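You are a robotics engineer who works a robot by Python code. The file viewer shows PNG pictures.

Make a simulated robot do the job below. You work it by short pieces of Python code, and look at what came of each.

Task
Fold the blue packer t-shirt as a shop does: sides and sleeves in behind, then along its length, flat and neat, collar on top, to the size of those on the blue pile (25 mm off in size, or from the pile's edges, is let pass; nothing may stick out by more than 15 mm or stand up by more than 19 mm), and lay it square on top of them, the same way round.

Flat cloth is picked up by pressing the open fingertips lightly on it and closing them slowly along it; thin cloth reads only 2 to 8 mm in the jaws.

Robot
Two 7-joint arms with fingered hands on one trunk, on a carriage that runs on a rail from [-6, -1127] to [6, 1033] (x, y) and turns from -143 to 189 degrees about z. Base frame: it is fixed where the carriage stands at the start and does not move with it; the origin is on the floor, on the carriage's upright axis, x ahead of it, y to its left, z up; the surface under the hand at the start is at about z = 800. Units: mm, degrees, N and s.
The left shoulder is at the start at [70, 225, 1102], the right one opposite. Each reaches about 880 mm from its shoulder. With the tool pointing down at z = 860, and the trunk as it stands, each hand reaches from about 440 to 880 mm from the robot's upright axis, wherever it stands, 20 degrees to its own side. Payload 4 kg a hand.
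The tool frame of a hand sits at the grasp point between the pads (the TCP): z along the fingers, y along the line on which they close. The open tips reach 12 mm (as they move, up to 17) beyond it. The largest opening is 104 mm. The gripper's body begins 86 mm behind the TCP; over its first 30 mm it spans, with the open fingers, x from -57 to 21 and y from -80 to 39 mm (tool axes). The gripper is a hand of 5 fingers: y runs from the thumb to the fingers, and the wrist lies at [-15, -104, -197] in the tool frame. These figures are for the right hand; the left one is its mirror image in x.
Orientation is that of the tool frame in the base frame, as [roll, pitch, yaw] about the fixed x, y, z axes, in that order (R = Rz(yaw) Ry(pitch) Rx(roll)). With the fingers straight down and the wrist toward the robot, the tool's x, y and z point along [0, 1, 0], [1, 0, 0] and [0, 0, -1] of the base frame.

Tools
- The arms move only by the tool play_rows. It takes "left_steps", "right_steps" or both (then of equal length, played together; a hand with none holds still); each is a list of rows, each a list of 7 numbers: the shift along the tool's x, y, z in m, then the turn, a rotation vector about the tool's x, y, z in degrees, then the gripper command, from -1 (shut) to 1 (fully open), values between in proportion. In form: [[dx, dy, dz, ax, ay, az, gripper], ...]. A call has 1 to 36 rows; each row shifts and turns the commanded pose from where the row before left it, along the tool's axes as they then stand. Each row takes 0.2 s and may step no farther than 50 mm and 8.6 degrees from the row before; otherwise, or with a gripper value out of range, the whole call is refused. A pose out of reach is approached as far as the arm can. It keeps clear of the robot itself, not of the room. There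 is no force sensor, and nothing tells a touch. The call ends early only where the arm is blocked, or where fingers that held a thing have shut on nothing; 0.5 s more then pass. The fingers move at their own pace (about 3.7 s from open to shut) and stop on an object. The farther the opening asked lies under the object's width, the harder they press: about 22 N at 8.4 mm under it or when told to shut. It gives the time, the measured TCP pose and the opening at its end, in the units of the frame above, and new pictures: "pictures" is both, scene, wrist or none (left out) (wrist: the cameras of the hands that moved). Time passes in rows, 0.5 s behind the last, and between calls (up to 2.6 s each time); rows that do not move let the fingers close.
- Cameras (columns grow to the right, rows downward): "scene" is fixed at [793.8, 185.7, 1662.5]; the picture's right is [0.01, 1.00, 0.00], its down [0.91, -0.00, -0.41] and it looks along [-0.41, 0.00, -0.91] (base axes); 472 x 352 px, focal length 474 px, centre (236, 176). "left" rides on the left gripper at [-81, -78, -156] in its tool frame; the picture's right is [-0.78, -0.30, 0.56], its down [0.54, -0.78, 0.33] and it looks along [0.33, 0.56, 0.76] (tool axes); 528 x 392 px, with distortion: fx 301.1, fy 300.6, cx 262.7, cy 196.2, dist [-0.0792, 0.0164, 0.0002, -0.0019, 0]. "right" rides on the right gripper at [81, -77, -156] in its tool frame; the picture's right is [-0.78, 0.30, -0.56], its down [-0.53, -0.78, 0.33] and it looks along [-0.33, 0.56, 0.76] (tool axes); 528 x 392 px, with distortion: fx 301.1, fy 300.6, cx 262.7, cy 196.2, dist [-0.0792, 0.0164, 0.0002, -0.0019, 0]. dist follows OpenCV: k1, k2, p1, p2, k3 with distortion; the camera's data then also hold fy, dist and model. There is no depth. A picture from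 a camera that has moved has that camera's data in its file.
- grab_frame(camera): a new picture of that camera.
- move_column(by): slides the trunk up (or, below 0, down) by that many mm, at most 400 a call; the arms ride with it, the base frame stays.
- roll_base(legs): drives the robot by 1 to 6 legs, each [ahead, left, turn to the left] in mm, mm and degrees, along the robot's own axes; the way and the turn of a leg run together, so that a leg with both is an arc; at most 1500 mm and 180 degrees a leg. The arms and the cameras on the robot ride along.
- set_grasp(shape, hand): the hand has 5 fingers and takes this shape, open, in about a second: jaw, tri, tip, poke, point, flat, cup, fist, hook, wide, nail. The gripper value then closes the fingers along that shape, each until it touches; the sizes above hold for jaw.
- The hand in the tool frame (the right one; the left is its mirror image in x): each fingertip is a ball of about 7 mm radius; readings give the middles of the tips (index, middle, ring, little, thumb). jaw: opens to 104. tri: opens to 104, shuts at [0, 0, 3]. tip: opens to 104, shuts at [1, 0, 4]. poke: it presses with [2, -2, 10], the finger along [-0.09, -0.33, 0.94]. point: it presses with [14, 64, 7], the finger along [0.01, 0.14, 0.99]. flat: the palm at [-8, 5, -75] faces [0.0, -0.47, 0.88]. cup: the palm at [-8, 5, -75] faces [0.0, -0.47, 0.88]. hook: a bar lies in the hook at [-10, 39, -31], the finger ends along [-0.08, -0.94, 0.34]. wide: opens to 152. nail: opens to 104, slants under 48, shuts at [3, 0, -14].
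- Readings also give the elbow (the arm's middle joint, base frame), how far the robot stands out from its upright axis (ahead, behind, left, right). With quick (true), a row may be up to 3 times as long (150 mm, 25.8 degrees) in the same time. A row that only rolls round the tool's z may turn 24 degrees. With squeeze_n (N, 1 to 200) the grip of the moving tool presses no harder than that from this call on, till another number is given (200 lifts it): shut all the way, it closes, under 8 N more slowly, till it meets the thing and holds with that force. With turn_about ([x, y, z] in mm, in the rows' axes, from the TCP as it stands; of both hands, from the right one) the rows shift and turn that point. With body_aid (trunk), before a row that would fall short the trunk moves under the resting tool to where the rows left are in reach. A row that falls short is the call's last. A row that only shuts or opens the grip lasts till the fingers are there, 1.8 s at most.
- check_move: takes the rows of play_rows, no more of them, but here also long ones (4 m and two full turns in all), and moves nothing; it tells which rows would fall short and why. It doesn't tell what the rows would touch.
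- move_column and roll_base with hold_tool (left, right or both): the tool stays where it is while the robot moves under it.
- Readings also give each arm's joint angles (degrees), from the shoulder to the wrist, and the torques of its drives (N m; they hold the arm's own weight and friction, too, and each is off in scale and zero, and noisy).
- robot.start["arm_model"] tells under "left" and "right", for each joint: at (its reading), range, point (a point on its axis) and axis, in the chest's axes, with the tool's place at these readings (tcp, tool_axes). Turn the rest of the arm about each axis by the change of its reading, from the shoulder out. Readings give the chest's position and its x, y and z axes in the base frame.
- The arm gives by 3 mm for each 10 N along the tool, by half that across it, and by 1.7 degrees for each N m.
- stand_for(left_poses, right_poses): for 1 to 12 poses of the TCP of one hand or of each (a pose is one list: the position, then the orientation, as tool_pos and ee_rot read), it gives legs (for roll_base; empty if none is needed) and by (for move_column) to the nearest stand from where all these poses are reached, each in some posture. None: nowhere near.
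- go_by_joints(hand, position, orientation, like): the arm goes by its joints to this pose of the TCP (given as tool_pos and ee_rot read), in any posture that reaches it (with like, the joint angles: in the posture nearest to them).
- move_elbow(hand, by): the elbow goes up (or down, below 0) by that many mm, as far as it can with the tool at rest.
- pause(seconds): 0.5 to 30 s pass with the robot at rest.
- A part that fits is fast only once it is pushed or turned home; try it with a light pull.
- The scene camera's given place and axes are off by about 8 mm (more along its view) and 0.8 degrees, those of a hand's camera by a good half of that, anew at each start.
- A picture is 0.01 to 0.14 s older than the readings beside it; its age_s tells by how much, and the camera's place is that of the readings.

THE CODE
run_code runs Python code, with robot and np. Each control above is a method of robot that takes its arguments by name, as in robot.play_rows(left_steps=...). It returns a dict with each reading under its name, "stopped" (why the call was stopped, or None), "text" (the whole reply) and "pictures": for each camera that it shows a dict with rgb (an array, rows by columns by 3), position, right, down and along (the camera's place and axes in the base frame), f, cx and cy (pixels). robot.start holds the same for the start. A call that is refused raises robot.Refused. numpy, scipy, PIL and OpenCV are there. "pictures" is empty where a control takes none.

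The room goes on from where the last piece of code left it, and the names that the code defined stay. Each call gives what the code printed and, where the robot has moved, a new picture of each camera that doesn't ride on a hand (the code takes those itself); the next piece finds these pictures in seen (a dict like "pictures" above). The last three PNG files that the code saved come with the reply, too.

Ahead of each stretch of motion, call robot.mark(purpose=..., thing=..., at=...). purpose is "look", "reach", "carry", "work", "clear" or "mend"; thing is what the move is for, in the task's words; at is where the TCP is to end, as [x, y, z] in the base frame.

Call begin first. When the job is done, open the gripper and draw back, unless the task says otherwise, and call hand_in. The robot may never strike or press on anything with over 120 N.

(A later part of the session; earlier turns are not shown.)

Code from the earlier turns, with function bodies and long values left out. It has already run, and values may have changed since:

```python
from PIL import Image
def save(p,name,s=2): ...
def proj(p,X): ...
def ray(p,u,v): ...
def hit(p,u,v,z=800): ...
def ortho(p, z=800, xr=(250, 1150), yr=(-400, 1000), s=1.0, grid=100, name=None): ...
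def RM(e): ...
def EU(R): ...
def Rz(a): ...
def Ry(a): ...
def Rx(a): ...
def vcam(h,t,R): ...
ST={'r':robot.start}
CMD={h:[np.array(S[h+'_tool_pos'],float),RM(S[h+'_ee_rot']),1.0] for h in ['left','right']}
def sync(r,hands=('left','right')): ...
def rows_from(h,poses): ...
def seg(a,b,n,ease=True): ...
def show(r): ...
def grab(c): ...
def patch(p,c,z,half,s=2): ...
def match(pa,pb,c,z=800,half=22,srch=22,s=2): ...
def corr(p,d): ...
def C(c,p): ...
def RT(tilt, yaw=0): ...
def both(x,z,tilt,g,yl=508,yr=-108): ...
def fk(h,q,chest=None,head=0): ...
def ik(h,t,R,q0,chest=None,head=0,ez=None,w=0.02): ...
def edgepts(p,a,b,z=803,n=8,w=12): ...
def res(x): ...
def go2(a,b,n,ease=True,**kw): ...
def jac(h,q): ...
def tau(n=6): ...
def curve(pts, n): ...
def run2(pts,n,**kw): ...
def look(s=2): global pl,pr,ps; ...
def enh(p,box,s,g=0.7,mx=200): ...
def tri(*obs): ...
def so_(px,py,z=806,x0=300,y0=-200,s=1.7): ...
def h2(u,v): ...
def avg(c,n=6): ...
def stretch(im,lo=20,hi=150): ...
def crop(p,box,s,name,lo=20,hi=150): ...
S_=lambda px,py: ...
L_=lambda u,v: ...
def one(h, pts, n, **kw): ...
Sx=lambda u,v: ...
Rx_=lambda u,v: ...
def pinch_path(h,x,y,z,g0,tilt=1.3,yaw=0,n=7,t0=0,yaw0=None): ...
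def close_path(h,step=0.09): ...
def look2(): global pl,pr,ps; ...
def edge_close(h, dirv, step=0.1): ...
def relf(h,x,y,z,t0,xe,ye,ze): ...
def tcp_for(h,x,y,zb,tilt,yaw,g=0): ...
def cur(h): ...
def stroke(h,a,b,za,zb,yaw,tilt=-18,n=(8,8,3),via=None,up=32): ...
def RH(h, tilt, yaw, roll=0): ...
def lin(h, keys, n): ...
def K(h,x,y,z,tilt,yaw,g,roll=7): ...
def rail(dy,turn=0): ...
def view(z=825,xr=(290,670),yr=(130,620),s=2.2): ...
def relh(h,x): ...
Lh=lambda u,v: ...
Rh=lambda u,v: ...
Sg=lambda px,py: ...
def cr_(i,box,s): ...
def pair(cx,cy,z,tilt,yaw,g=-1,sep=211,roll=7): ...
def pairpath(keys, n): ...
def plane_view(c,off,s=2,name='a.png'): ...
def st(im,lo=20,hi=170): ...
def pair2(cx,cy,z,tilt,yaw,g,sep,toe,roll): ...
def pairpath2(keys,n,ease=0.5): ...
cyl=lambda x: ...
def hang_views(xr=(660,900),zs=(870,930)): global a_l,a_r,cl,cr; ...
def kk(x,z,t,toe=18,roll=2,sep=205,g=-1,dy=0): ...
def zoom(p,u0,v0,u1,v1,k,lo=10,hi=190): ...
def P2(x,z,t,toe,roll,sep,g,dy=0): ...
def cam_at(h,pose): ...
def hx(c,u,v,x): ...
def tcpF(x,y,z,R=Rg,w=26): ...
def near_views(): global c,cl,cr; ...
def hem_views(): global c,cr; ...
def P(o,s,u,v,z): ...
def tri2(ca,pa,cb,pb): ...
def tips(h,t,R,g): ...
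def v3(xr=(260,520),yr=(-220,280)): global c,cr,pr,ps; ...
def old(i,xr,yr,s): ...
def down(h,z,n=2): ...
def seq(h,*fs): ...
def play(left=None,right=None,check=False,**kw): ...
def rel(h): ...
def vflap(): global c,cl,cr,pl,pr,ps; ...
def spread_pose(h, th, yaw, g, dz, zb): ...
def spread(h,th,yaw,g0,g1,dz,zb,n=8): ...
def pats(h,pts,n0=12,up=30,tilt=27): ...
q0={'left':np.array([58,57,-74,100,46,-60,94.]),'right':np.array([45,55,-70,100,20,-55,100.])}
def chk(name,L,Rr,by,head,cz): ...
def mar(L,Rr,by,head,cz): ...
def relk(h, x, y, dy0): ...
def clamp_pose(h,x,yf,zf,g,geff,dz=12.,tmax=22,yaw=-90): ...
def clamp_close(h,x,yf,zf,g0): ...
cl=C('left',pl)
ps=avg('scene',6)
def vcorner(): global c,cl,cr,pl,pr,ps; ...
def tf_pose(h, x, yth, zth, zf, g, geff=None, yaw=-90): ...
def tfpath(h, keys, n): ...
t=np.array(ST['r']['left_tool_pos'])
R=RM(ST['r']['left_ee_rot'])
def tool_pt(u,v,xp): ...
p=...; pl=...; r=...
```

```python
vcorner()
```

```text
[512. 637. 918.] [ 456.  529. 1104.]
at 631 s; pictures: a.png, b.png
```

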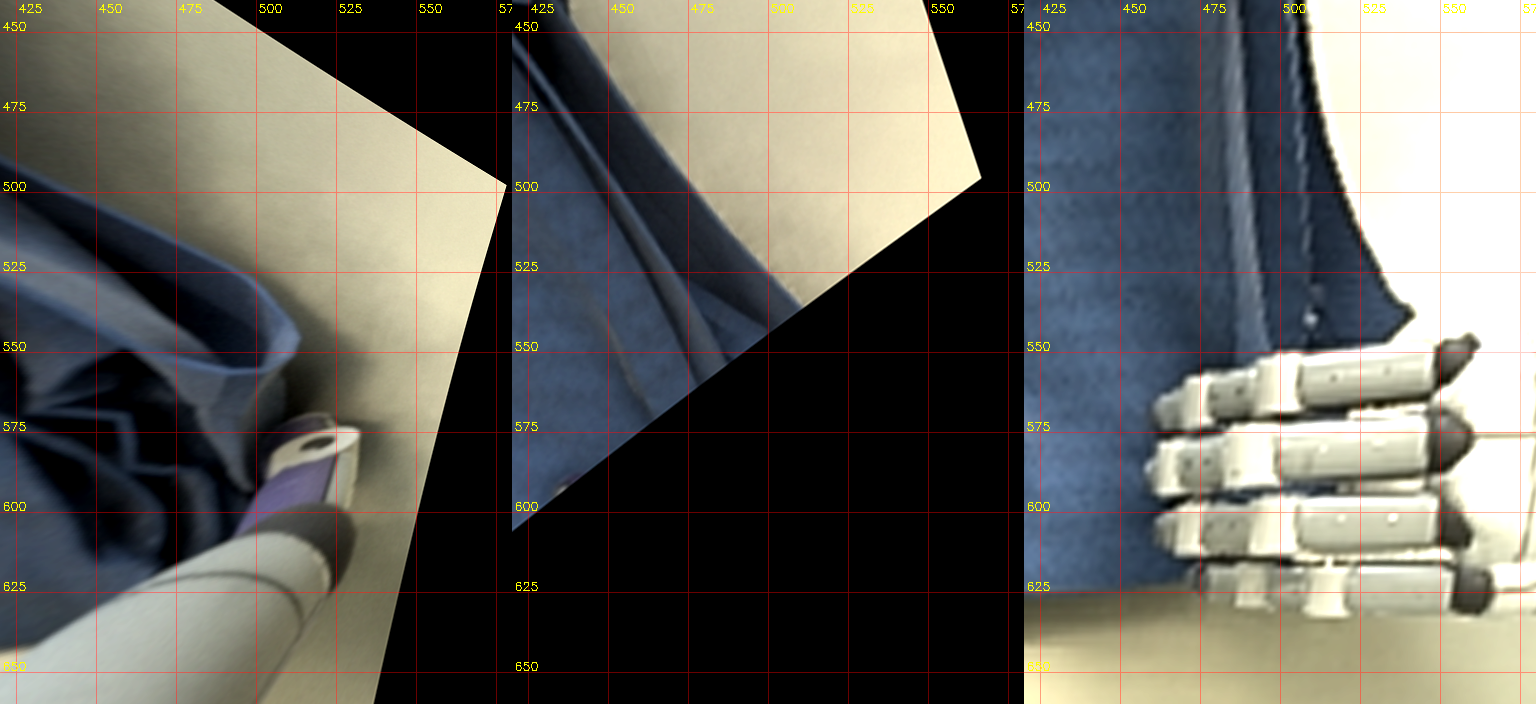

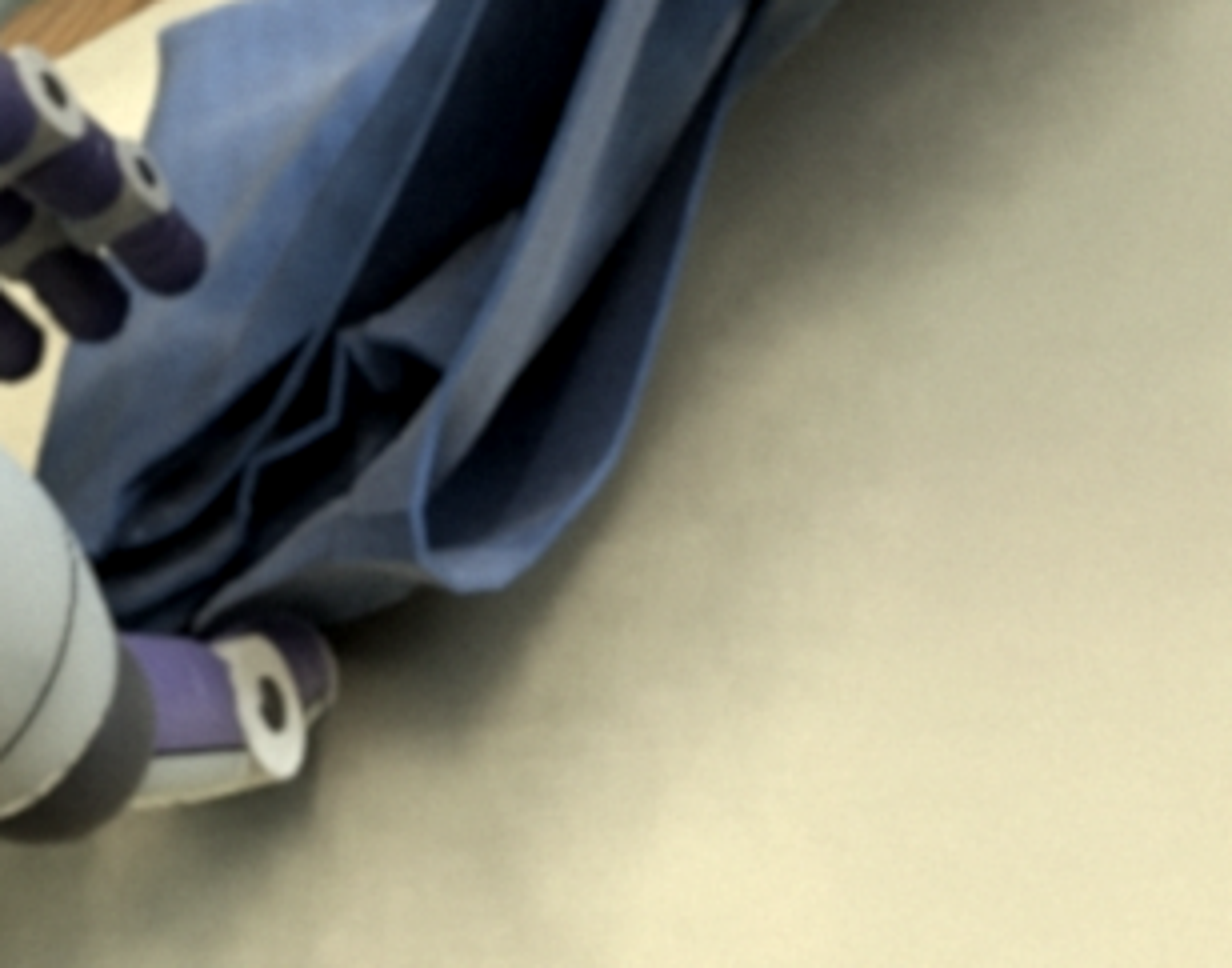

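```python
robot.mark(purpose='mend',thing='blue packer t-shirt, far shoulder corner',at=[585,478,818])
rows=tfpath('left',[[581,506,810,853,0.05],[584,497,809.5,836,-0.35]],6)
for t,R,g in rows: print(np.round(t,1),round(g,2),np.round(tips('left',t,R,g)[[0,1,4]],0).tolist())
r=play(left=rows,check=True); print(r['text'][:100])
r=play(left=rows)
vcorner()
```

```text
[584.3 480.  832.9] -0.08 [[580.0, 454.0, 850.0], [597.0, 453.0, 848.0], [582.0, 503.0, 811.0]]
[584.7 479.6 831.4] -0.15 [[580.0, 454.0, 847.0], [597.0, 454.0, 845.0], [582.0, 502.0, 811.0]]
[585.  479.2 830. ] -0.22 [[581.0, 455.0, 844.0], [598.0, 455.0, 842.0], [583.0, 500.0, 811.0]]
[585.3 478.8 828.6] -0.28 [[581.0, 456.0, 842.0], [598.0, 456.0, 839.0], [583.0, 499.0, 811.0]]
[585.7 478.4 827.1] -0.35 [[581.0, 457.0, 839.0], [598.0, 457.0, 836.0], [584.0, 497.0, 811.0]]
[586.  478.  825.7] -0.35 [[581.0, 456.0, 837.0], [598.0, 456.0, 834.0], [584.0, 497.0, 810.0]]
every row is in reach
left fingertips at the last pose, as now bent (base frame): [[582.0, 448.0, 842.0], [599.0, 447.0, 841.0], [616.0, 449.0, 842.0], [631.0, 454.0, 851.0], [583.0, 504.0, 804.0]]
every row is in reach
left fingertips at the last pose, as now bent (base frame): [[582.0, 448.0, 84
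t 633.0 stopped None
left [586.2, 478.0, 825.9] [145.8, 7.2, -0.1] w 34.0 cmd [586.  478.  825.7] q [32.9, 26.2, -40.7, 58.0, 119.5, -35.6, -81.9] tau [13.1, 6.5, 2.7, 2.8, 0.33, 0.27, -0.17] elb [430.0, 919.0, 1024.0]
right [397.2, 447.0, 940.6] [177.8, -7.1, 0.2] w 10.8 cmd [398. 447. 940.] q [67.6, 12.2, -89.8, 97.0, 34.3, -110.9, 131.9] tau [16.43, -1.27, 5.73, 2.65, -0.66, -0.41, -0.05] elb [121.0, 344.0, 1148.0]
base [5.0, 804.8, -39.6] [4.5, 801.0, 1276.3]
[517. 627. 922.] [ 456.  529. 1104.]
at 633 s; pictures: scene, a.png, b.png
```

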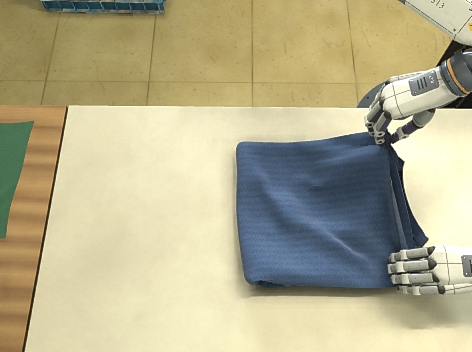

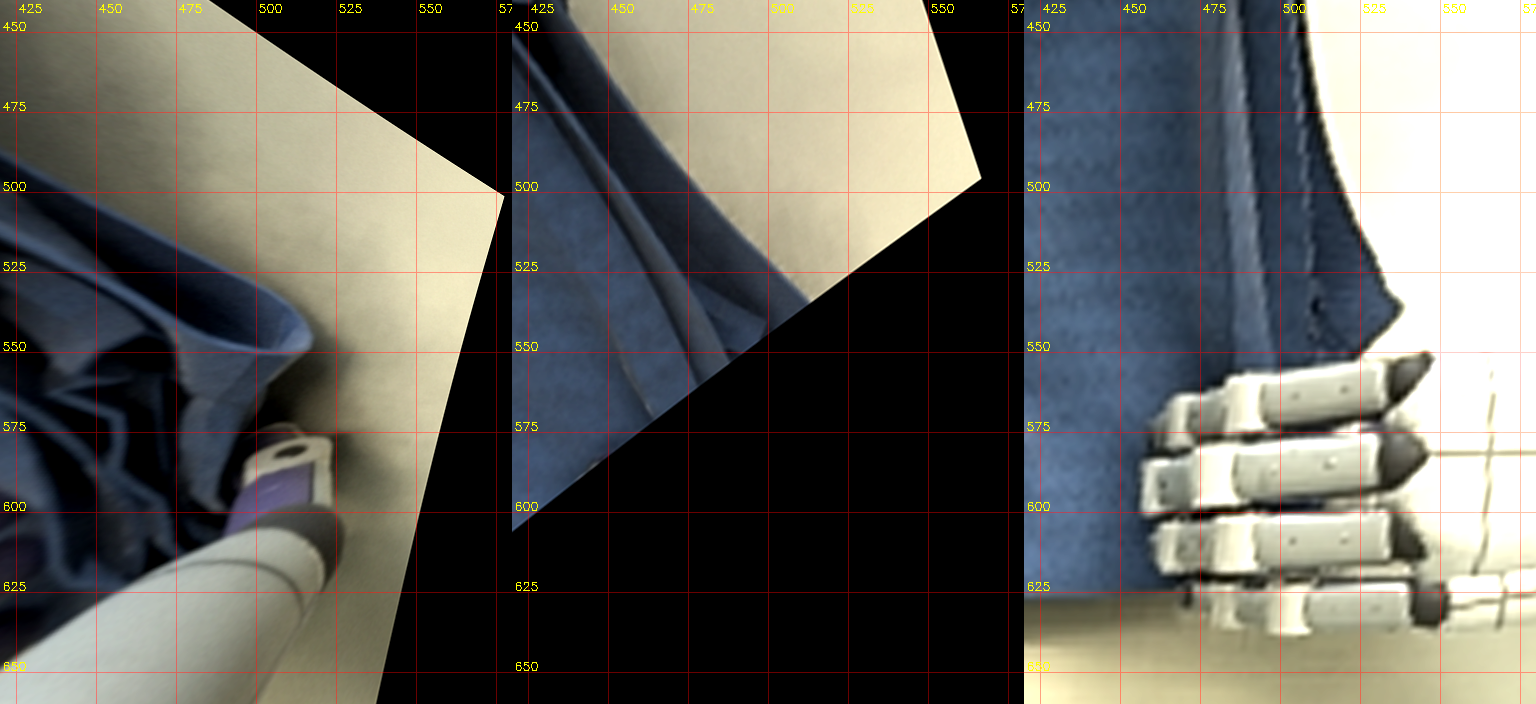

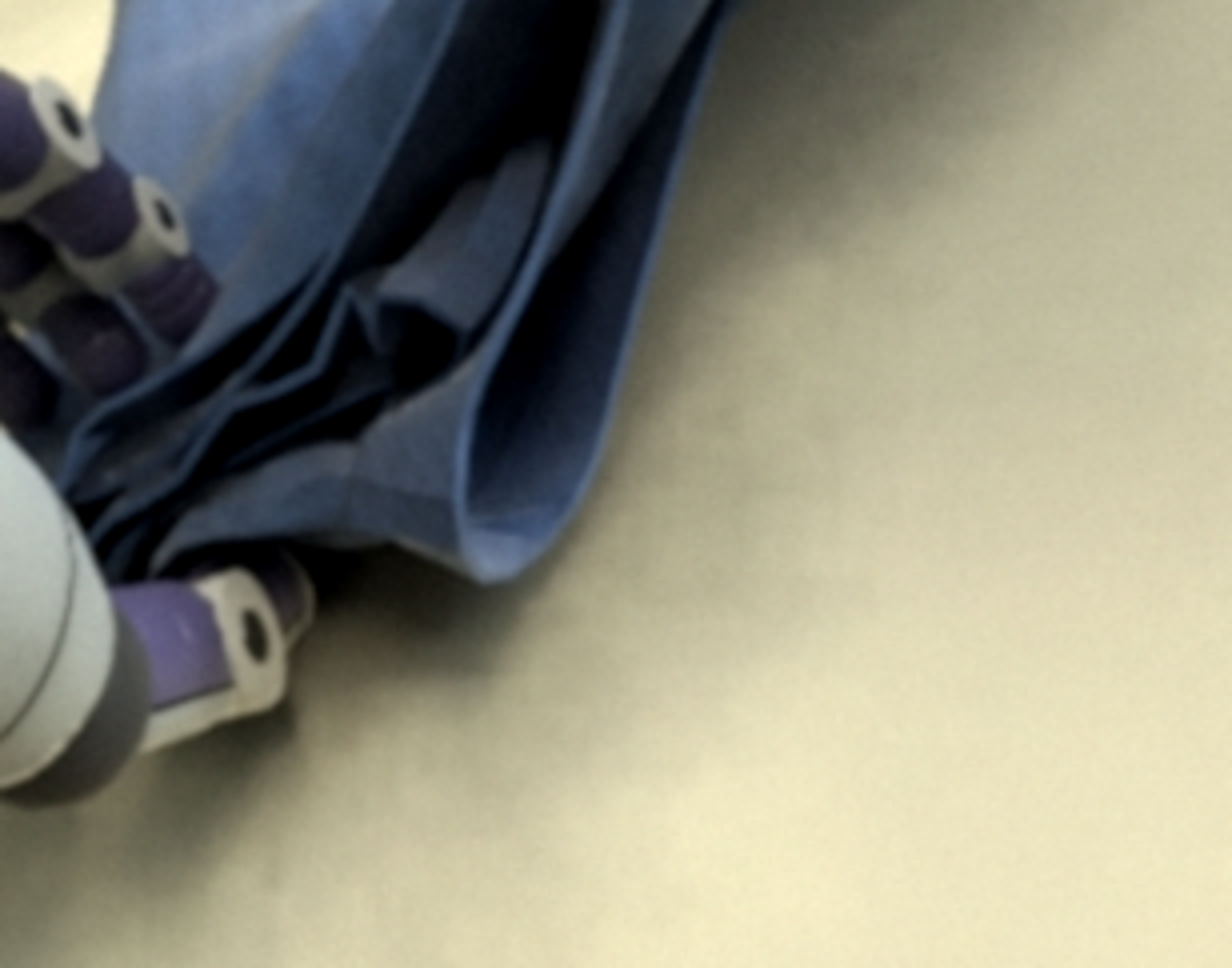

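```python
rows=tfpath('left',[[584,497,809.5,836,-0.35],[585,490,809.8,827,-0.6],[585,484,811,823,-0.78]],7)
t,R,g=rows[-1]
rows+= [(t+np.array([0,-0.5*i,0.4*i]),R,-1.0) for i in range(1,5)]
for t,R,g in rows: print(np.round(t,1),round(g,2),np.round(tips('left',t,R,g)[[0,1,4]],0).tolist())
r=play(left=rows)
vcorner()
```

```text
[586.2 477.4 824.5] -0.47 [[581.0, 458.0, 833.0], [598.0, 458.0, 831.0], [584.0, 494.0, 810.0]]
[586.4 476.9 823.4] -0.53 [[581.0, 458.0, 831.0], [598.0, 458.0, 829.0], [585.0, 493.0, 810.0]]
[586.5 476.3 822.5] -0.59 [[581.0, 459.0, 829.0], [598.0, 459.0, 827.0], [585.0, 491.0, 810.0]]
[586.5 475.7 821.6] -0.65 [[581.0, 460.0, 827.0], [598.0, 460.0, 825.0], [585.0, 489.0, 811.0]]
[586.3 475.  820.9] -0.72 [[581.0, 461.0, 826.0], [598.0, 461.0, 823.0], [585.0, 487.0, 811.0]]
[586.2 474.3 820.4] -0.78 [[581.0, 461.0, 824.0], [598.0, 461.0, 822.0], [585.0, 485.0, 811.0]]
[586.1 473.4 820.1] -0.78 [[580.0, 460.0, 824.0], [597.0, 460.0, 822.0], [585.0, 484.0, 811.0]]
[586.1 472.9 820.5] -1.0 [[580.0, 465.0, 821.0], [597.0, 465.0, 819.0], [585.0, 478.0, 814.0]]
[586.1 472.4 820.9] -1.0 [[580.0, 464.0, 822.0], [597.0, 464.0, 820.0], [585.0, 478.0, 814.0]]
[586.1 471.9 821.3] -1.0 [[580.0, 464.0, 822.0], [597.0, 464.0, 820.0], [585.0, 477.0, 815.0]]
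[586.1 471.4 821.7] -1.0 [[580.0, 463.0, 822.0], [597.0, 463.0, 820.0], [585.0, 477.0, 815.0]]
t 635.9 stopped None
left [586.1, 471.9, 821.6] [150.3, 7.1, 0.3] w 10.1 cmd [586.1 471.4 821.7] q [37.1, 27.3, -48.1, 57.7, 117.3, -33.0, -75.2] tau [13.51, 5.02, 3.21, 2.76, 0.46, 0.19, -0.14] elb [445.0, 913.0, 1038.0]
right [397.3, 447.0, 940.5] [177.8, -7.1, 0.2] w 10.8 cmd [398. 447. 940.] q [67.6, 12.2, -89.8, 97.0, 34.3, -110.9, 131.9] tau [16.28, -1.36, 5.87, 3.41, -0.63, -0.43, 0.04] elb [121.0, 344.0, 1148.0]
base [5.0, 804.8, -39.6] [4.6, 801.1, 1276.4]
[517. 613. 930.] [ 456.  529. 1104.]
at 636 s; pictures: scene, a.png, b.png
```

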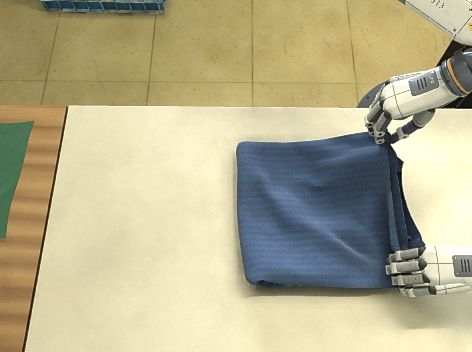

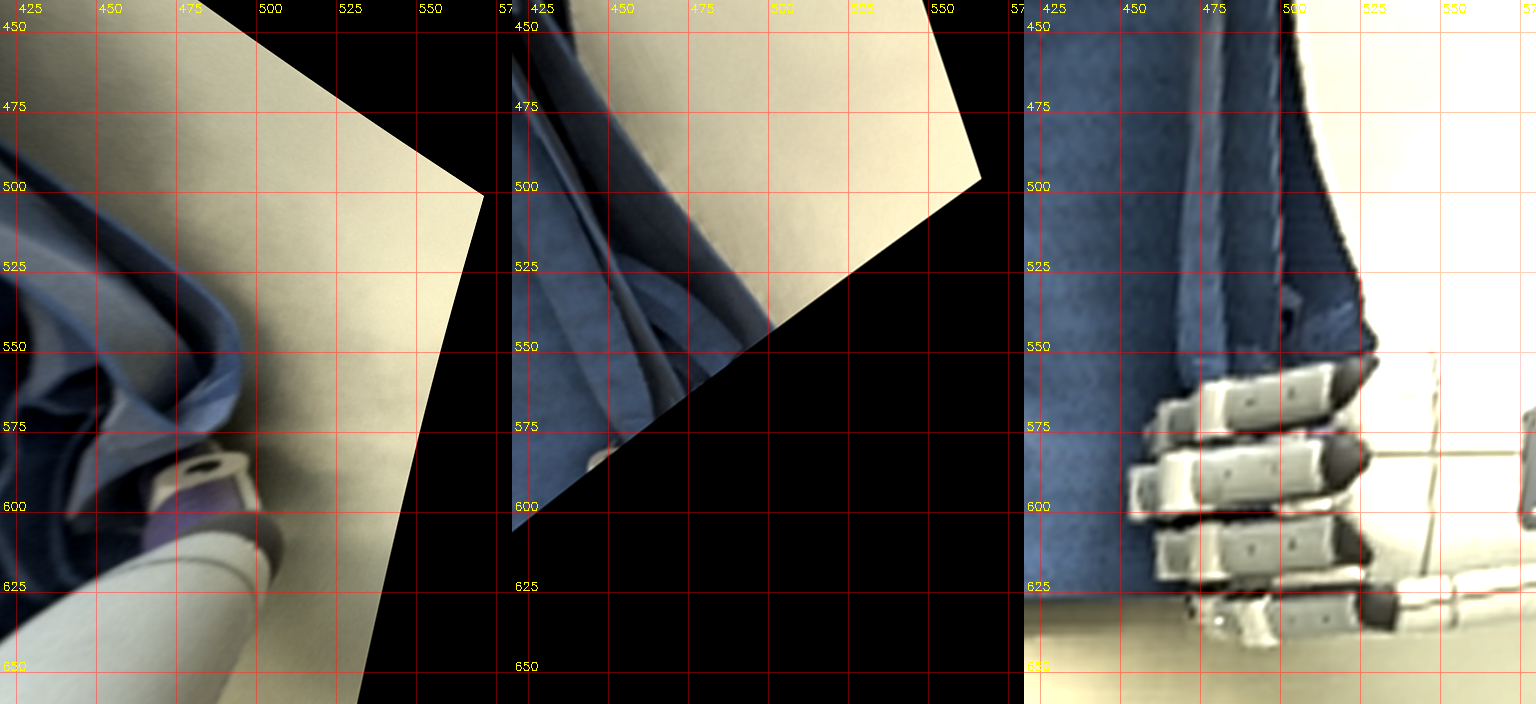

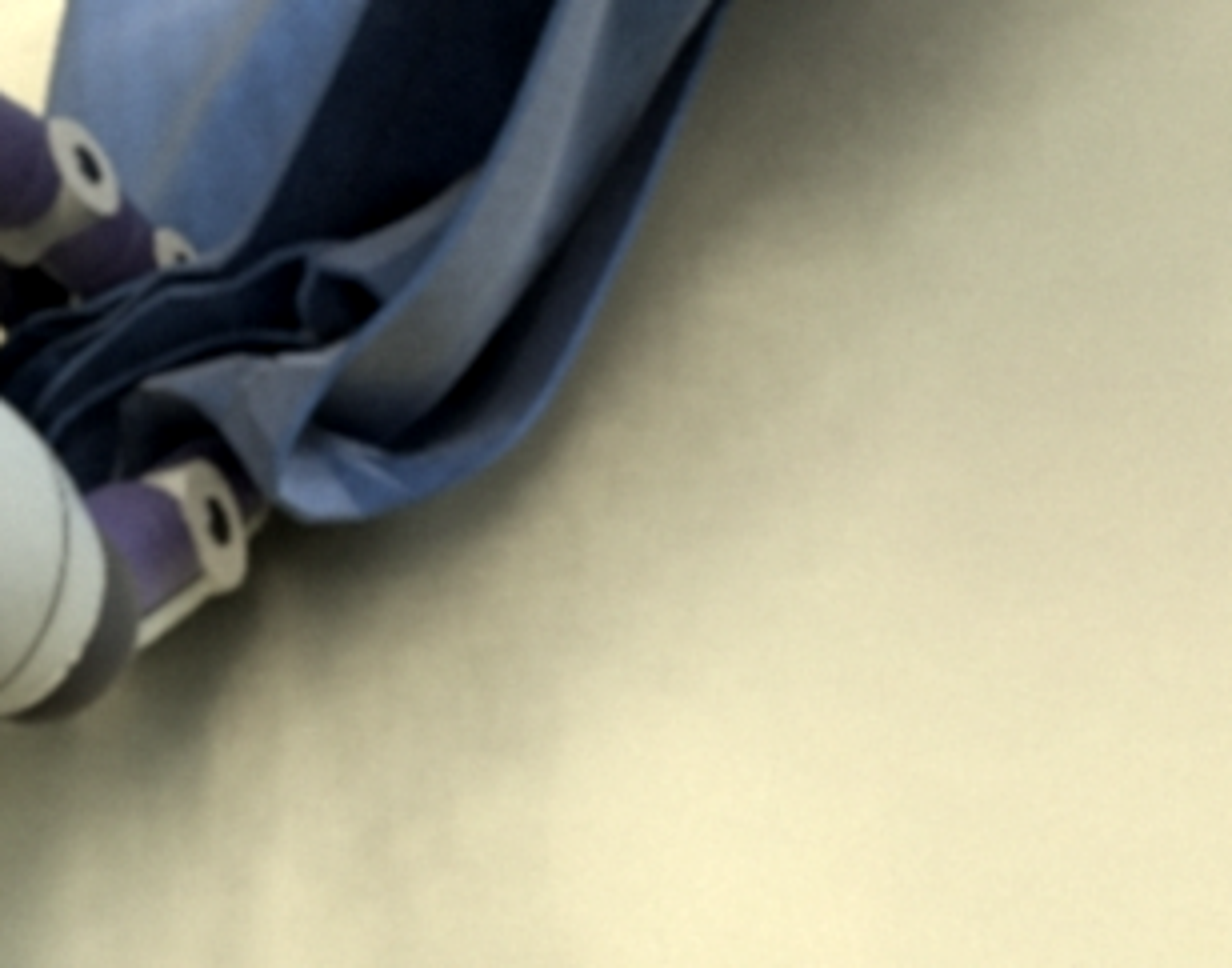

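```python
print(cur('left'),cur('right'))
```

```text
[np.float64(586.1192496927748), np.float64(471.42965012983944), np.float64(821.7155572373618), np.float64(29.210155294013692), np.float64(-86.06351791948005), -1.0] [np.float64(398.0), np.float64(447.0), np.float64(940.0), np.float64(1.9850863130828504), np.float64(-90.24383625906982), -1.0]
at 636 s; pictures: none, as the robot has not moved
```

```python
L=lin('left',[K('left',603,462,870,18,-90,-1),K('left',615,440,955,2,-90,-1)],10)
Rr=lin('right',[K('right',398,440,955,2,-90,-1)],10)
for a,b in zip(L,Rr): print(np.round(a[0]),np.round(np.linalg.norm(a[0]-b[0])))
r=play(left=L,right=Rr,check=True); print(r['text'][:60])
```

```text
[590. 470. 830.] 223.0
[594. 468. 841.] 222.0
[599. 465. 855.] 221.0
[603. 462. 871.] 219.0
[607. 458. 887.] 218.0
[610. 454. 904.] 217.0
[612. 450. 920.] 217.0
[614. 446. 934.] 217.0
[615. 443. 946.] 217.0
[615. 440. 955.] 217.0
every row is in reach
left fingertips at the last pose, as now bent (base frame): [[609.0, 427.0, 952.0], [626.0, 427.0, 950.0], [643.0, 432.0, 952.0], [658.0, 431.0, 962.0], [614.0, 447.0, 954.0]]
right fingertips at the last pose, as now bent (base frame): [[404.0, 426.0, 953.0], [387.0, 426.0, 951.0], [370.0, 431.0, 951.0], [353.0, 430.0, 962.0], [399.0, 443.0, 956.0]]
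every row is in reach
left fingertips at the last pose, as n
at 636 s; pictures: scene
```

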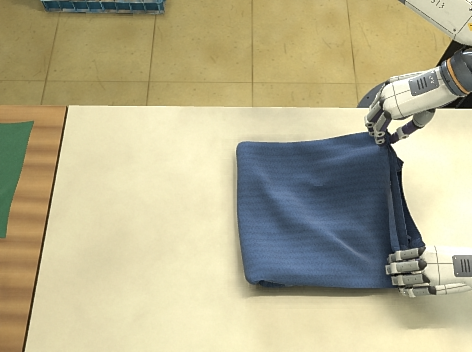

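```python
robot.mark(purpose='carry',thing='blue packer t-shirt',at=[615,440,955])
r=play(left=L,right=Rr)
look2()
```

```text
t 638.5 stopped None
left [614.9, 440.1, 954.4] [177.9, 6.9, -0.1] w 8.1 cmd [615. 440. 955.] q [69.5, 25.6, -72.4, 55.6, 94.3, -53.6, -28.9] tau [18.89, 3.29, 4.69, 1.28, 0.49, 0.57, -0.14] elb [514.0, 839.0, 1171.0]
right [397.6, 439.6, 955.6] [177.8, -7.1, 0.2] w 10.8 cmd [398. 440. 955.] q [74.4, 13.0, -94.8, 98.0, 41.7, -108.2, 135.5] tau [16.29, -0.35, 6.2, 2.48, -0.63, -0.47, 0.04] elb [127.0, 333.0, 1184.0]
base [5.0, 804.8, -39.6] [4.6, 800.8, 1275.4]
at 639 s; pictures: scene, h.png, s.png
```

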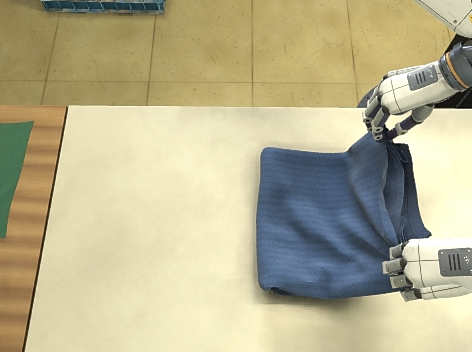

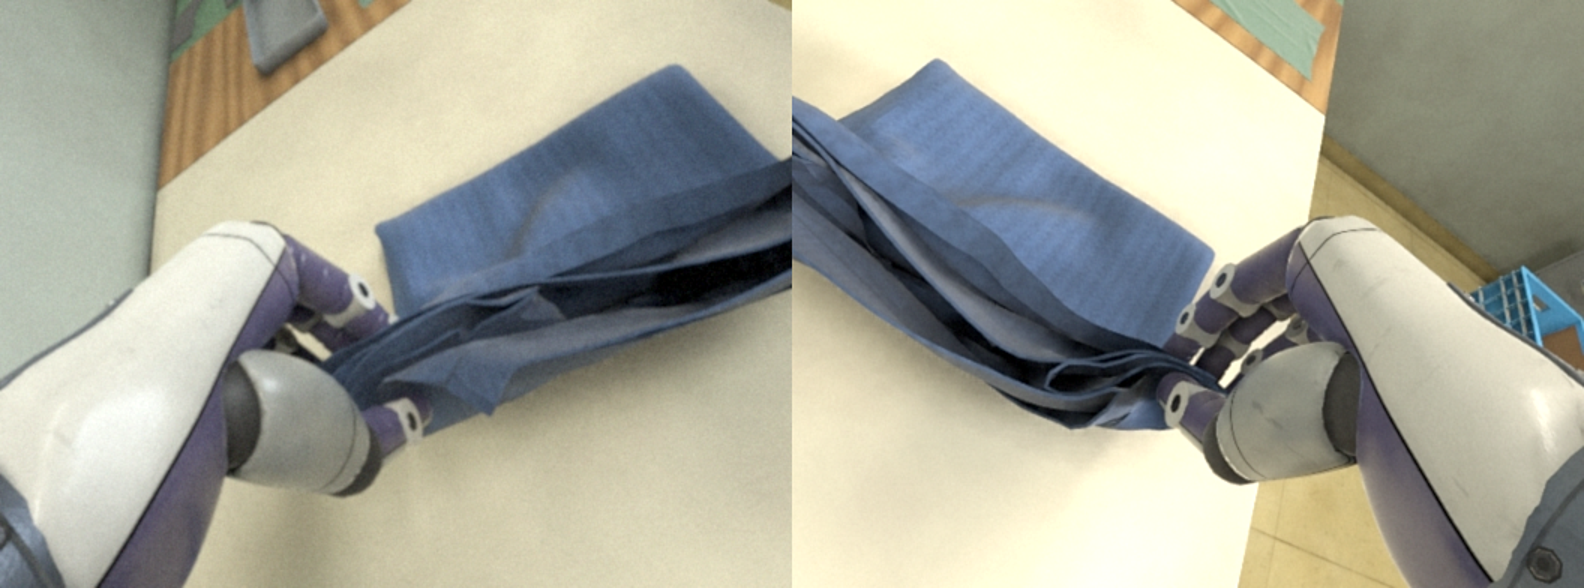

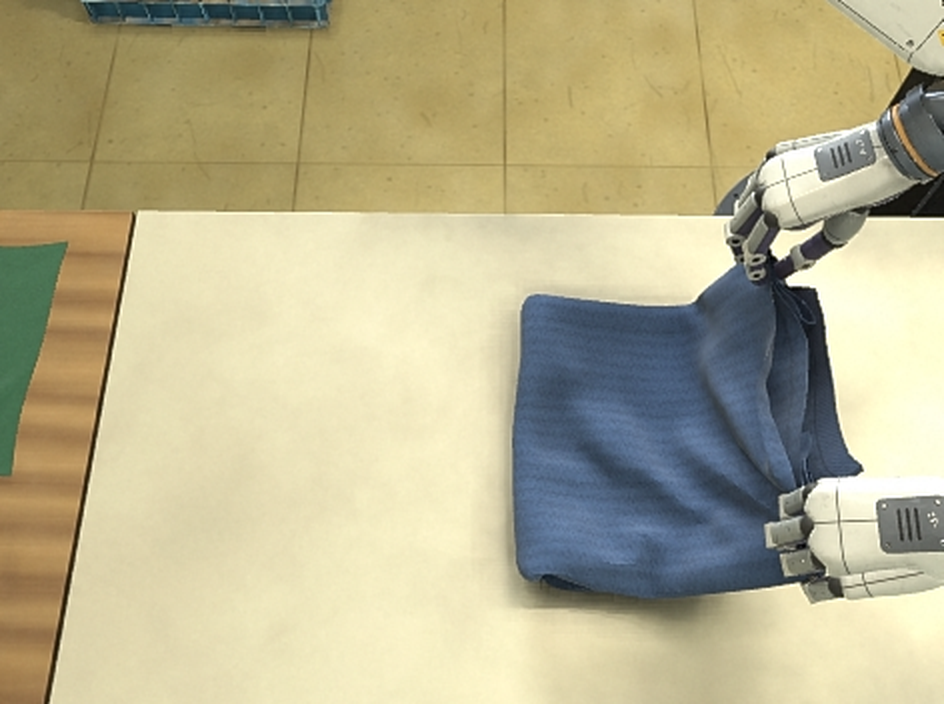

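```python
pl=avg('left',5); pr=avg('right',5)
Image.fromarray(np.hstack([st(pl['rgb'],10,170)[150:330,200:440],st(pr['rgb'],10,170)[170:350,100:340]])).resize((1600,600),Image.BICUBIC).save('b.png')
for h in ('left','right'):
    print(h, ST['r'].get(h+' opening', None))
print([k for k in ST['r'].keys()])
```

```text
left None
right None
['stopped', 'text', 'time_s', 'left_tool_pos', 'left_ee_rot', 'left_gripper_width', 'left_shape', 'left_fingertips', 'left_joint angles', 'left_joint torques', 'left_elbow', 'right_tool_pos', 'right_ee_rot', 'right_gripper_width', 'right_shape', 'right_fingertips', 'right_joint angles', 'right_joint torques', 'right_elbow', "left joints allow a turn about the tool's z of", "right joints allow a turn about the tool's z of", 'trunk travel left (down, up)', 'robot x, y, heading', 'stands out', 'chest position', 'chest axes', 'pictures']
at 639 s; pictures: b.png
```

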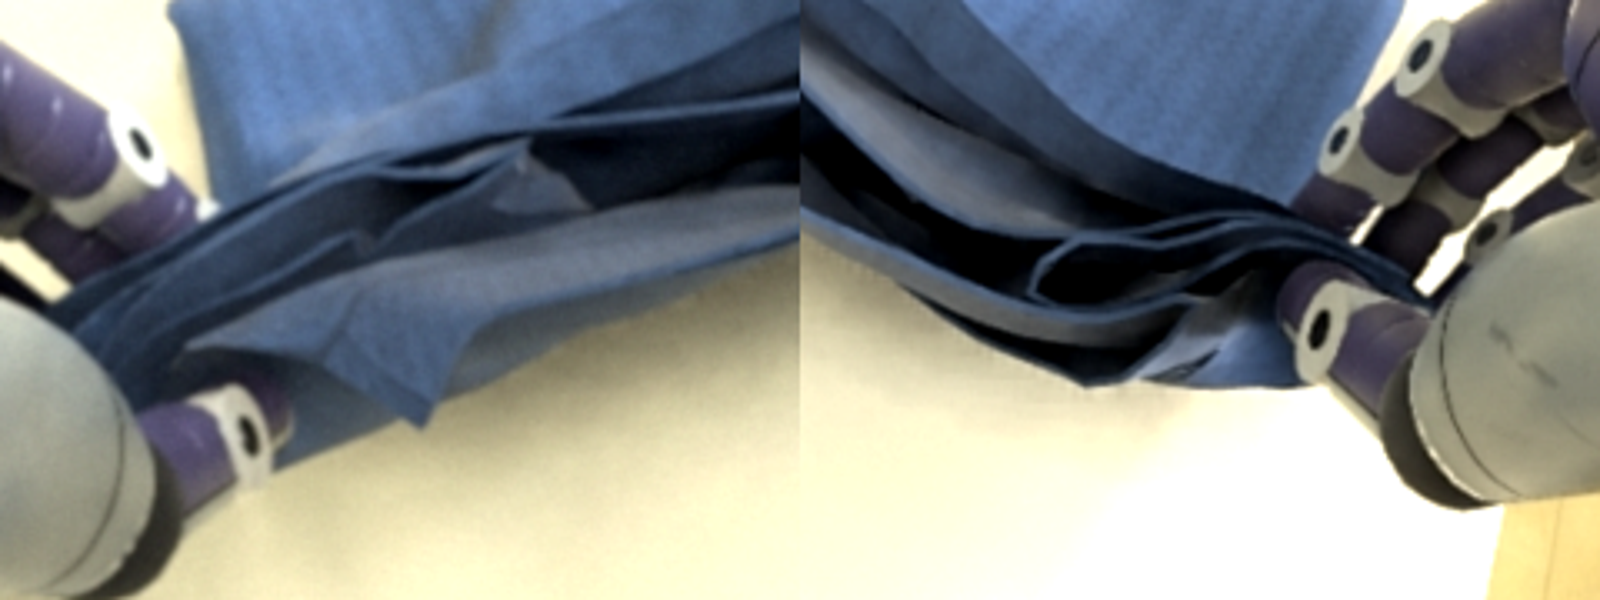

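```python
q0={'left':np.array([30,10,-30,90,20,-60,-10.]),'right':np.array([30,-10,30,90,-20,-60,10.])} if 'q0' not in globals() else q0
print(q0)
for cz in (1280,1320,1360,1440):
    print('cz',cz)
    for (x,z,t) in [(430,1195,0),(430,1165,0),(430,1165,-10),(440,1140,-5),(470,1100,-8),(540,1030,-10),(640,950,-15),(722,885,-15),(722,885,-5),(722,885,5)]:
        o=[]
        for toe,roll,sep in ((18,2,217),(8,5,217),(0,7,217)):
            Lp,Rp=pair2(*kk(x,z,t,toe,roll,sep)); o.append(mar(Lp,Rp,831,0,cz))
        print((x,z,t),o)
```

```text
{'left': array([ 58.,  57., -74., 100.,  46., -60.,  94.]), 'right': array([ 45.,  55., -70., 100.,  20., -55., 100.])}
cz 1280
(430, 1195, 0) [[8, 11], [7, 10], [7, 9]]
(430, 1165, 0) [[6, 9], [5, 8], [5, 8]]
(430, 1165, -10) [[13, 16], [12, 15], [12, 15]]
(440, 1140, -5) [[10, 13], [9, 12], [9, 12]]
(470, 1100, -8) [[17, 20], [16, 19], [15, 19]]
(540, 1030, -10) [[33, 37], [32, 35], [31, 35]]
(640, 950, -15) [[51, 49], [48, 48], [46, 47]]
(722, 885, -15) [[38, 26], [39, 30], [39, 30]]
(722, 885, -5) [[45, 37], [45, 38], [44, 38]]
(722, 885, 5) [[49, 42], [50, 43], [48, 43]]
cz 1320
(430, 1195, 0) [[5, 8], [4, 7], [4, 7]]
(430, 1165, 0) [[4, 7], [3, 6], [3, 6]]
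(430, 1165, -10) [[11, 14], [10, 13], [10, 13]]
(440, 1140, -5) [[9, 12], [8, 11], [8, 11]]
(470, 1100, -8) [[16, 20], [15, 19], [15, 18]]
(540, 1030, -10) [[34, 38], [33, 37], [32, 36]]
(640, 950, -15) [[51, 47], [51, 47], [48, 47]]
(722, 885, -15) [[31, 5], [35, 18], [35, 21]]
(722, 885, -5) [[42, 34], [43, 35], [42, 35]]
(722, 885, 5) [[47, 40], [47, 39], [46, 40]]
cz 1360
(430, 1195, 0) [[4, 7], [3, 6], [3, 6]]
(430, 1165, 0) [[3, 7], [3, 6], [3, 5]]
(430, 1165, -10) [[10, 13], [9, 12], [9, 12]]
(440, 1140, -5) [[9, 12], [8, 11], [8, 11]]
(470, 1100, -8) [[17, 21], [16, 20], [16, 19]]
(540, 1030, -10) [[36, 40], [35, 39], [35, 38]]
(640, 950, -15) [[52, 45], [52, 46], [51, 45]]
(722, 885, -15) [[14, -12], [22, -8], [24, -6]]
(722, 885, -5) [[38, 28], [38, 30], [38, 30]]
(722, 885, 5) [[43, 36], [42, 36], [43, 36]]
cz 1440
(430, 1195, 0) [[4, 7], [4, 7], [3, 6]]
(430, 1165, 0) [[6, 9], [5, 8], [5, 8]]
(430, 1165, -10) [[11, 15], [11, 14], [10, 13]]
(440, 1140, -5) [[12, 15], [11, 14], [11, 14]]
(470, 1100, -8) [[22, 25], [21, 24], [20, 24]]
(540, 1030, -10) [[43, 47], [42, 46], [42, 45]]
(640, 950, -15) [[46, 39], [46, 40], [45, 39]]
(722, 885, -15) [[-28, -43], [-24, -39], [-22, -37]]
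(722, 885, -5) [[-6, -21], [-2, -17], [5, -15]]
(722, 885, 5) [[27, -3], [29, 8], [30, 13]]
at 639 s; pictures: none, as the robot has not moved
```

```python
def frombase(x,y,by0=831,bx=5,by=804.8,hd=-39.6):
    v=np.array([x-5,y-by0]); c_,s_=np.cos(np.radians(hd)),np.sin(np.radians(hd))
    return bx+c_*v[0]-s_*v[1], by+s_*v[0]+c_*v[1]
ex,ey=frombase(500,cyl(500)); print(ex,ey)
keys=[[506.5,440,955,2,-90,-1,217,0,7],[503,400,1040,-2,-90,-1,217,0,7],[490,395,1125,-8,-84,-1,217,0,7],[445,445,1190,-10,-58,-1,217,0,7],[ex,ey,1200,-10,-36.9,-1,217,0,7]]
L,Rr=pairpath2(keys,30)
r=play(left=L,right=Rr,check=True); print(r['text'][:900])
```

```text
393.4571516205849 497.8008541057127
every row is in reach
left fingertips at the last pose, as now bent (base frame): [[463.0, 573.0, 1195.0], [473.0, 587.0, 1193.0], [480.0, 603.0, 1195.0], [493.0, 614.0, 1205.0], [451.0, 589.0, 1200.0]]
right fingertips at the last pose, as now bent (base frame): [[342.0, 409.0, 1195.0], [332.0, 395.0, 1193.0], [319.0, 385.0, 1195.0], [311.0, 369.0, 1205.0], [326.0, 414.0, 1201.0]]
every row is in reach
left fingertips at the last pose, as now bent (base frame): [[463.0, 573.0, 1195.0], [473.0, 587.0, 1193.0], [480.0, 603.0, 1195.0], [493.0, 614.0, 1205.0], [451.0, 589.0, 1200.0]]
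right fingertips at the last pose, as now bent (base frame): [[342.0, 409.0, 1195.0], [332.0, 395.0, 1193.0], [319.0, 385.0, 1195.0], [311.0, 369.0, 1205.0], [326.0, 414.0, 1201.0]]
at 639 s; pictures: scene
```

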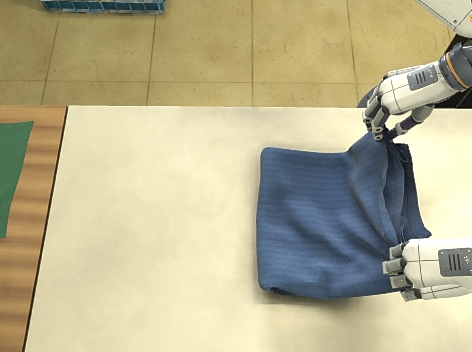

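```python
robot.mark(purpose='carry',thing='blue packer t-shirt',at=[463,585,1200])
L,Rr=pairpath2(keys,32)
r=play(left=L,right=Rr)
look2()
```

```text
t 646.2 stopped None
left [459.4, 585.1, 1198.8] [-170.3, 6.9, 53.2] w 7.6 cmd [ 458.6  584.6 1200. ] q [102.1, 46.0, -79.7, 117.9, 81.5, -89.5, 76.4] tau [12.66, -0.98, 5.01, -1.83, -0.26, 0.29, -0.16] elb [538.0, 951.0, 1332.0]
right [327.8, 411.2, 1201.0] [-170.1, -6.8, 53.2] w 6.2 cmd [ 328.3  411.  1200. ] q [100.3, 40.8, -77.9, 113.8, 81.2, -88.9, 71.7] tau [14.47, -0.16, 7.02, -0.07, -0.55, 0.41, -0.03] elb [-14.0, 254.0, 1329.0]
base [5.0, 804.8, -39.6] [4.9, 801.0, 1276.4]
at 647 s; pictures: scene, h.png, s.png
```

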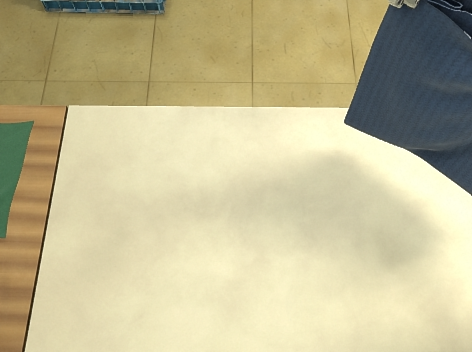

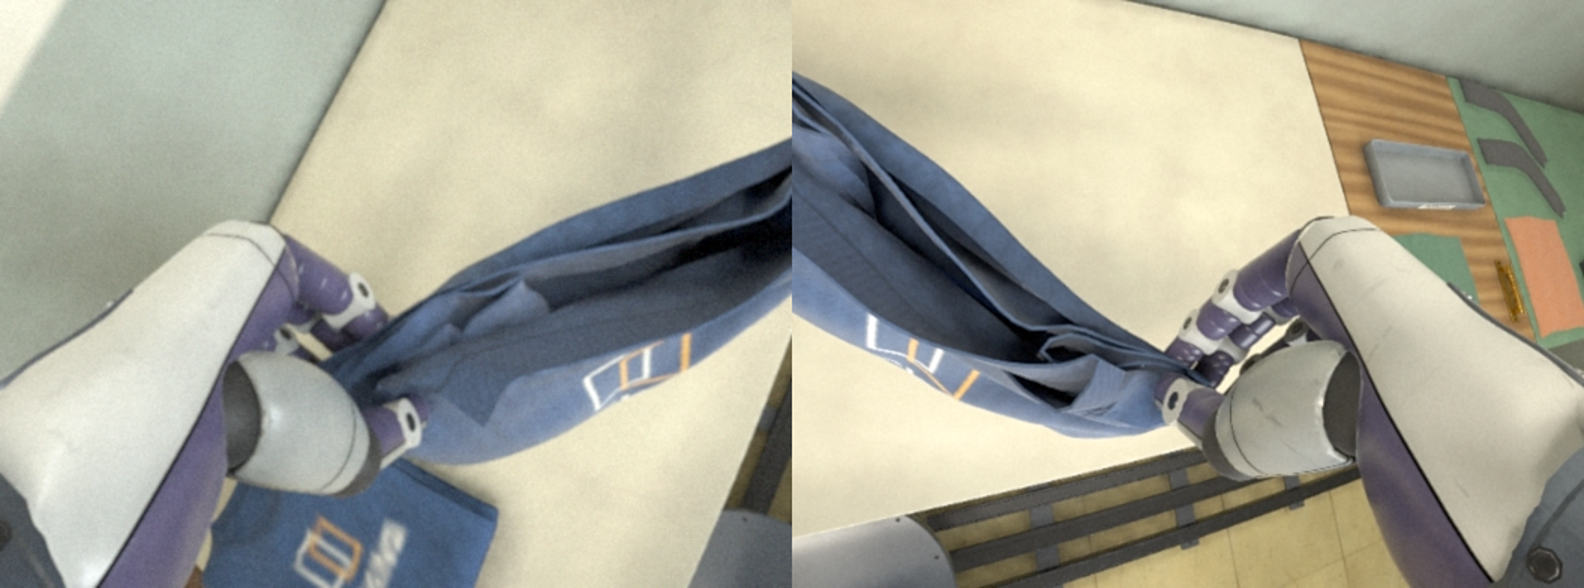

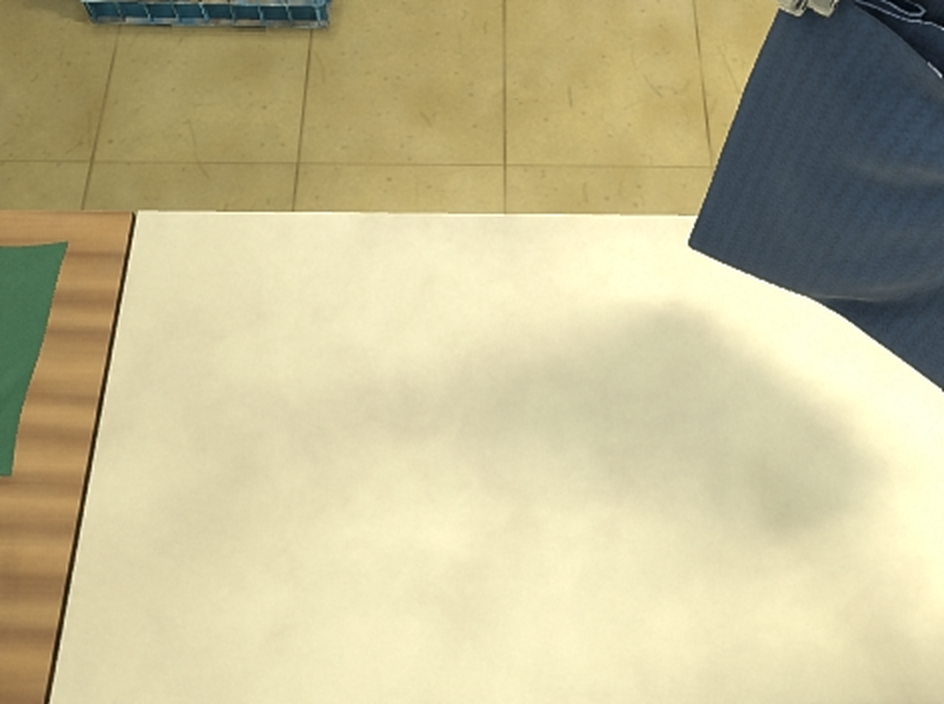

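```python
pl=avg('left',4); pr=avg('right',4)
Image.fromarray(np.hstack([st(pl['rgb'],10,170)[150:330,200:440],st(pr['rgb'],10,170)[170:350,100:340]])).resize((1600,600),Image.BICUBIC).save('b.png')
c=C('scene',ps)
P0=(CMD['left'][0]+CMD['right'][0])/2; n=np.array([np.cos(np.radians(-36.9)),np.sin(np.radians(-36.9)),0]); lat=np.array([-n[1],n[0],0])
for uv in [(344,121.5),(405,149),(471,195),(389,6)]:
    a=np.array(hit(c,*uv,800)) if False else None
    try: p1=np.array(hit(c,uv,800.)); p2=np.array(hit(c,uv,1000.))
    except Exception as e: p1=np.array(hit(c,uv[0],uv[1],800.)); p2=np.array(hit(c,uv[0],uv[1],1000.))
    if len(p1)==2: p1=np.r_[p1,800]; p2=np.r_[p2,1000]
    for off in (-15,0,15):
        t=(off-(p1-P0)@n)/((p2-p1)@n); p=p1+t*(p2-p1); print(uv,off,np.round(p),'lat',round((p-P0)@lat),'hang',round(1200-p[2]))
```

```text
(344, 121.5) -15 [301. 400. 835.] lat -134 hang 365
(344, 121.5) 0 [315. 393. 858.] lat -130 hang 342
(344, 121.5) 15 [329. 387. 882.] lat -127 hang 318
(405, 149) -15 [377. 501. 865.] lat -7 hang 335
(405, 149) 0 [389. 492. 888.] lat -7 hang 312
(405, 149) 15 [401. 483. 910.] lat -7 hang 290
(471, 195) -15 [463. 616. 850.] lat 136 hang 350
(471, 195) 0 [473. 603. 873.] lat 132 hang 327
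(471, 195) 15 [482. 591. 896.] lat 128 hang 304
(389, 6) -15 [ 299.  397. 1147.] lat -137 hang 53
(389, 6) 0 [ 313.  391. 1162.] lat -134 hang 38
(389, 6) 15 [ 327.  385. 1176.] lat -130 hang 24
at 647 s; pictures: b.png
```

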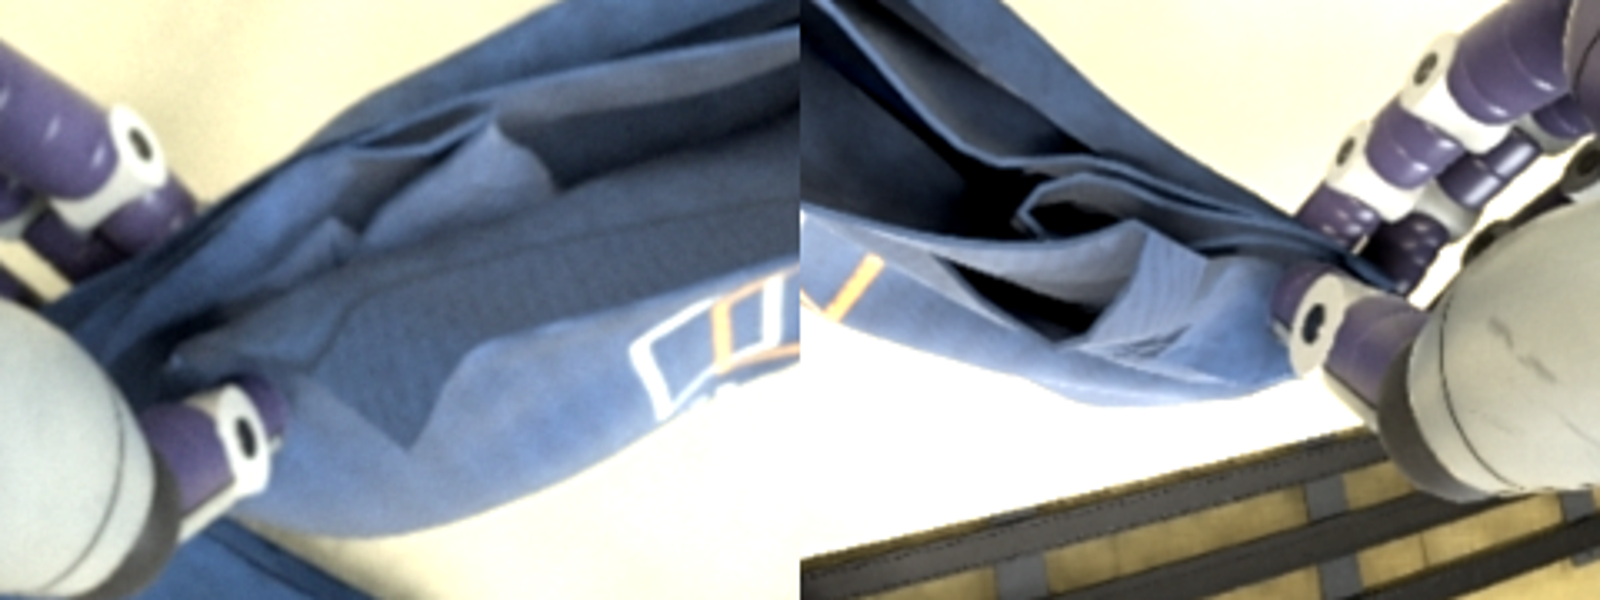

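```python
robot.mark(purpose='carry',thing='blue packer t-shirt',at=[495,950,1225])
r=robot.move_column(by=25); show(r); sync(r)
r=robot.roll_base(legs=[rail(26,39.6)]); show(r); sync(r)
for h in ('left','right'): CMD[h][2]=-1.0
print(cur('left'),cur('right'))
hang_views((380,620),(860,900))
```

```text
t 648.2 stopped None
left [459.6, 584.9, 1222.9] [-170.2, 6.9, 53.2] w 7.6 cmd [ 458.6  584.6 1200. ] q [102.3, 46.1, -80.0, 117.9, 81.6, -89.3, 76.4] tau [13.42, -1.18, 5.23, -1.77, -0.26, 0.21, -0.17] elb [537.0, 951.0, 1358.0]
right [328.4, 410.6, 1224.9] [-170.0, -6.8, 53.2] w 6.2 cmd [ 328.3  411.  1200. ] q [100.4, 40.8, -78.2, 113.8, 81.3, -88.7, 71.7] tau [16.47, -0.16, 6.82, -1.01, -0.44, 0.18, -0.01] elb [-14.0, 254.0, 1354.0]
base [5.0, 804.8, -39.6] [5.4, 800.5, 1301.2]
t 651.3 stopped None
left [493.2, 949.6, 1223.9] [-170.3, 6.9, 92.6] w 7.6 cmd [ 459.6  584.9 1222.9] q [102.4, 46.0, -80.0, 117.9, 81.7, -89.4, 76.3] tau [13.15, -0.44, 5.05, -1.62, -0.33, 0.31, -0.12] elb [320.9, 1281.0, 1358.0]
right [502.8, 731.7, 1225.5] [-170.1, -6.8, 92.6] w 6.2 cmd [ 328.4  410.6 1224.9] q [100.5, 40.8, -78.2, 113.7, 81.3, -88.7, 71.7] tau [14.78, -0.54, 6.6, -1.06, -0.53, 0.32, 0.05] elb [338.0, 393.0, 1354.0]
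base [5.3, 830.7, -0.1] [5.4, 827.3, 1301.2]
[np.float64(493.2), np.float64(949.6), np.float64(1223.9), np.float64(-9.629074725216324), np.float64(1.4235755493048412), -1.0] [np.float64(502.8), np.float64(731.7), np.float64(1225.5), np.float64(-9.829664607712022), np.float64(3.7838373619915897), -1.0]
at 652 s; pictures: scene, a.png, h.png
```

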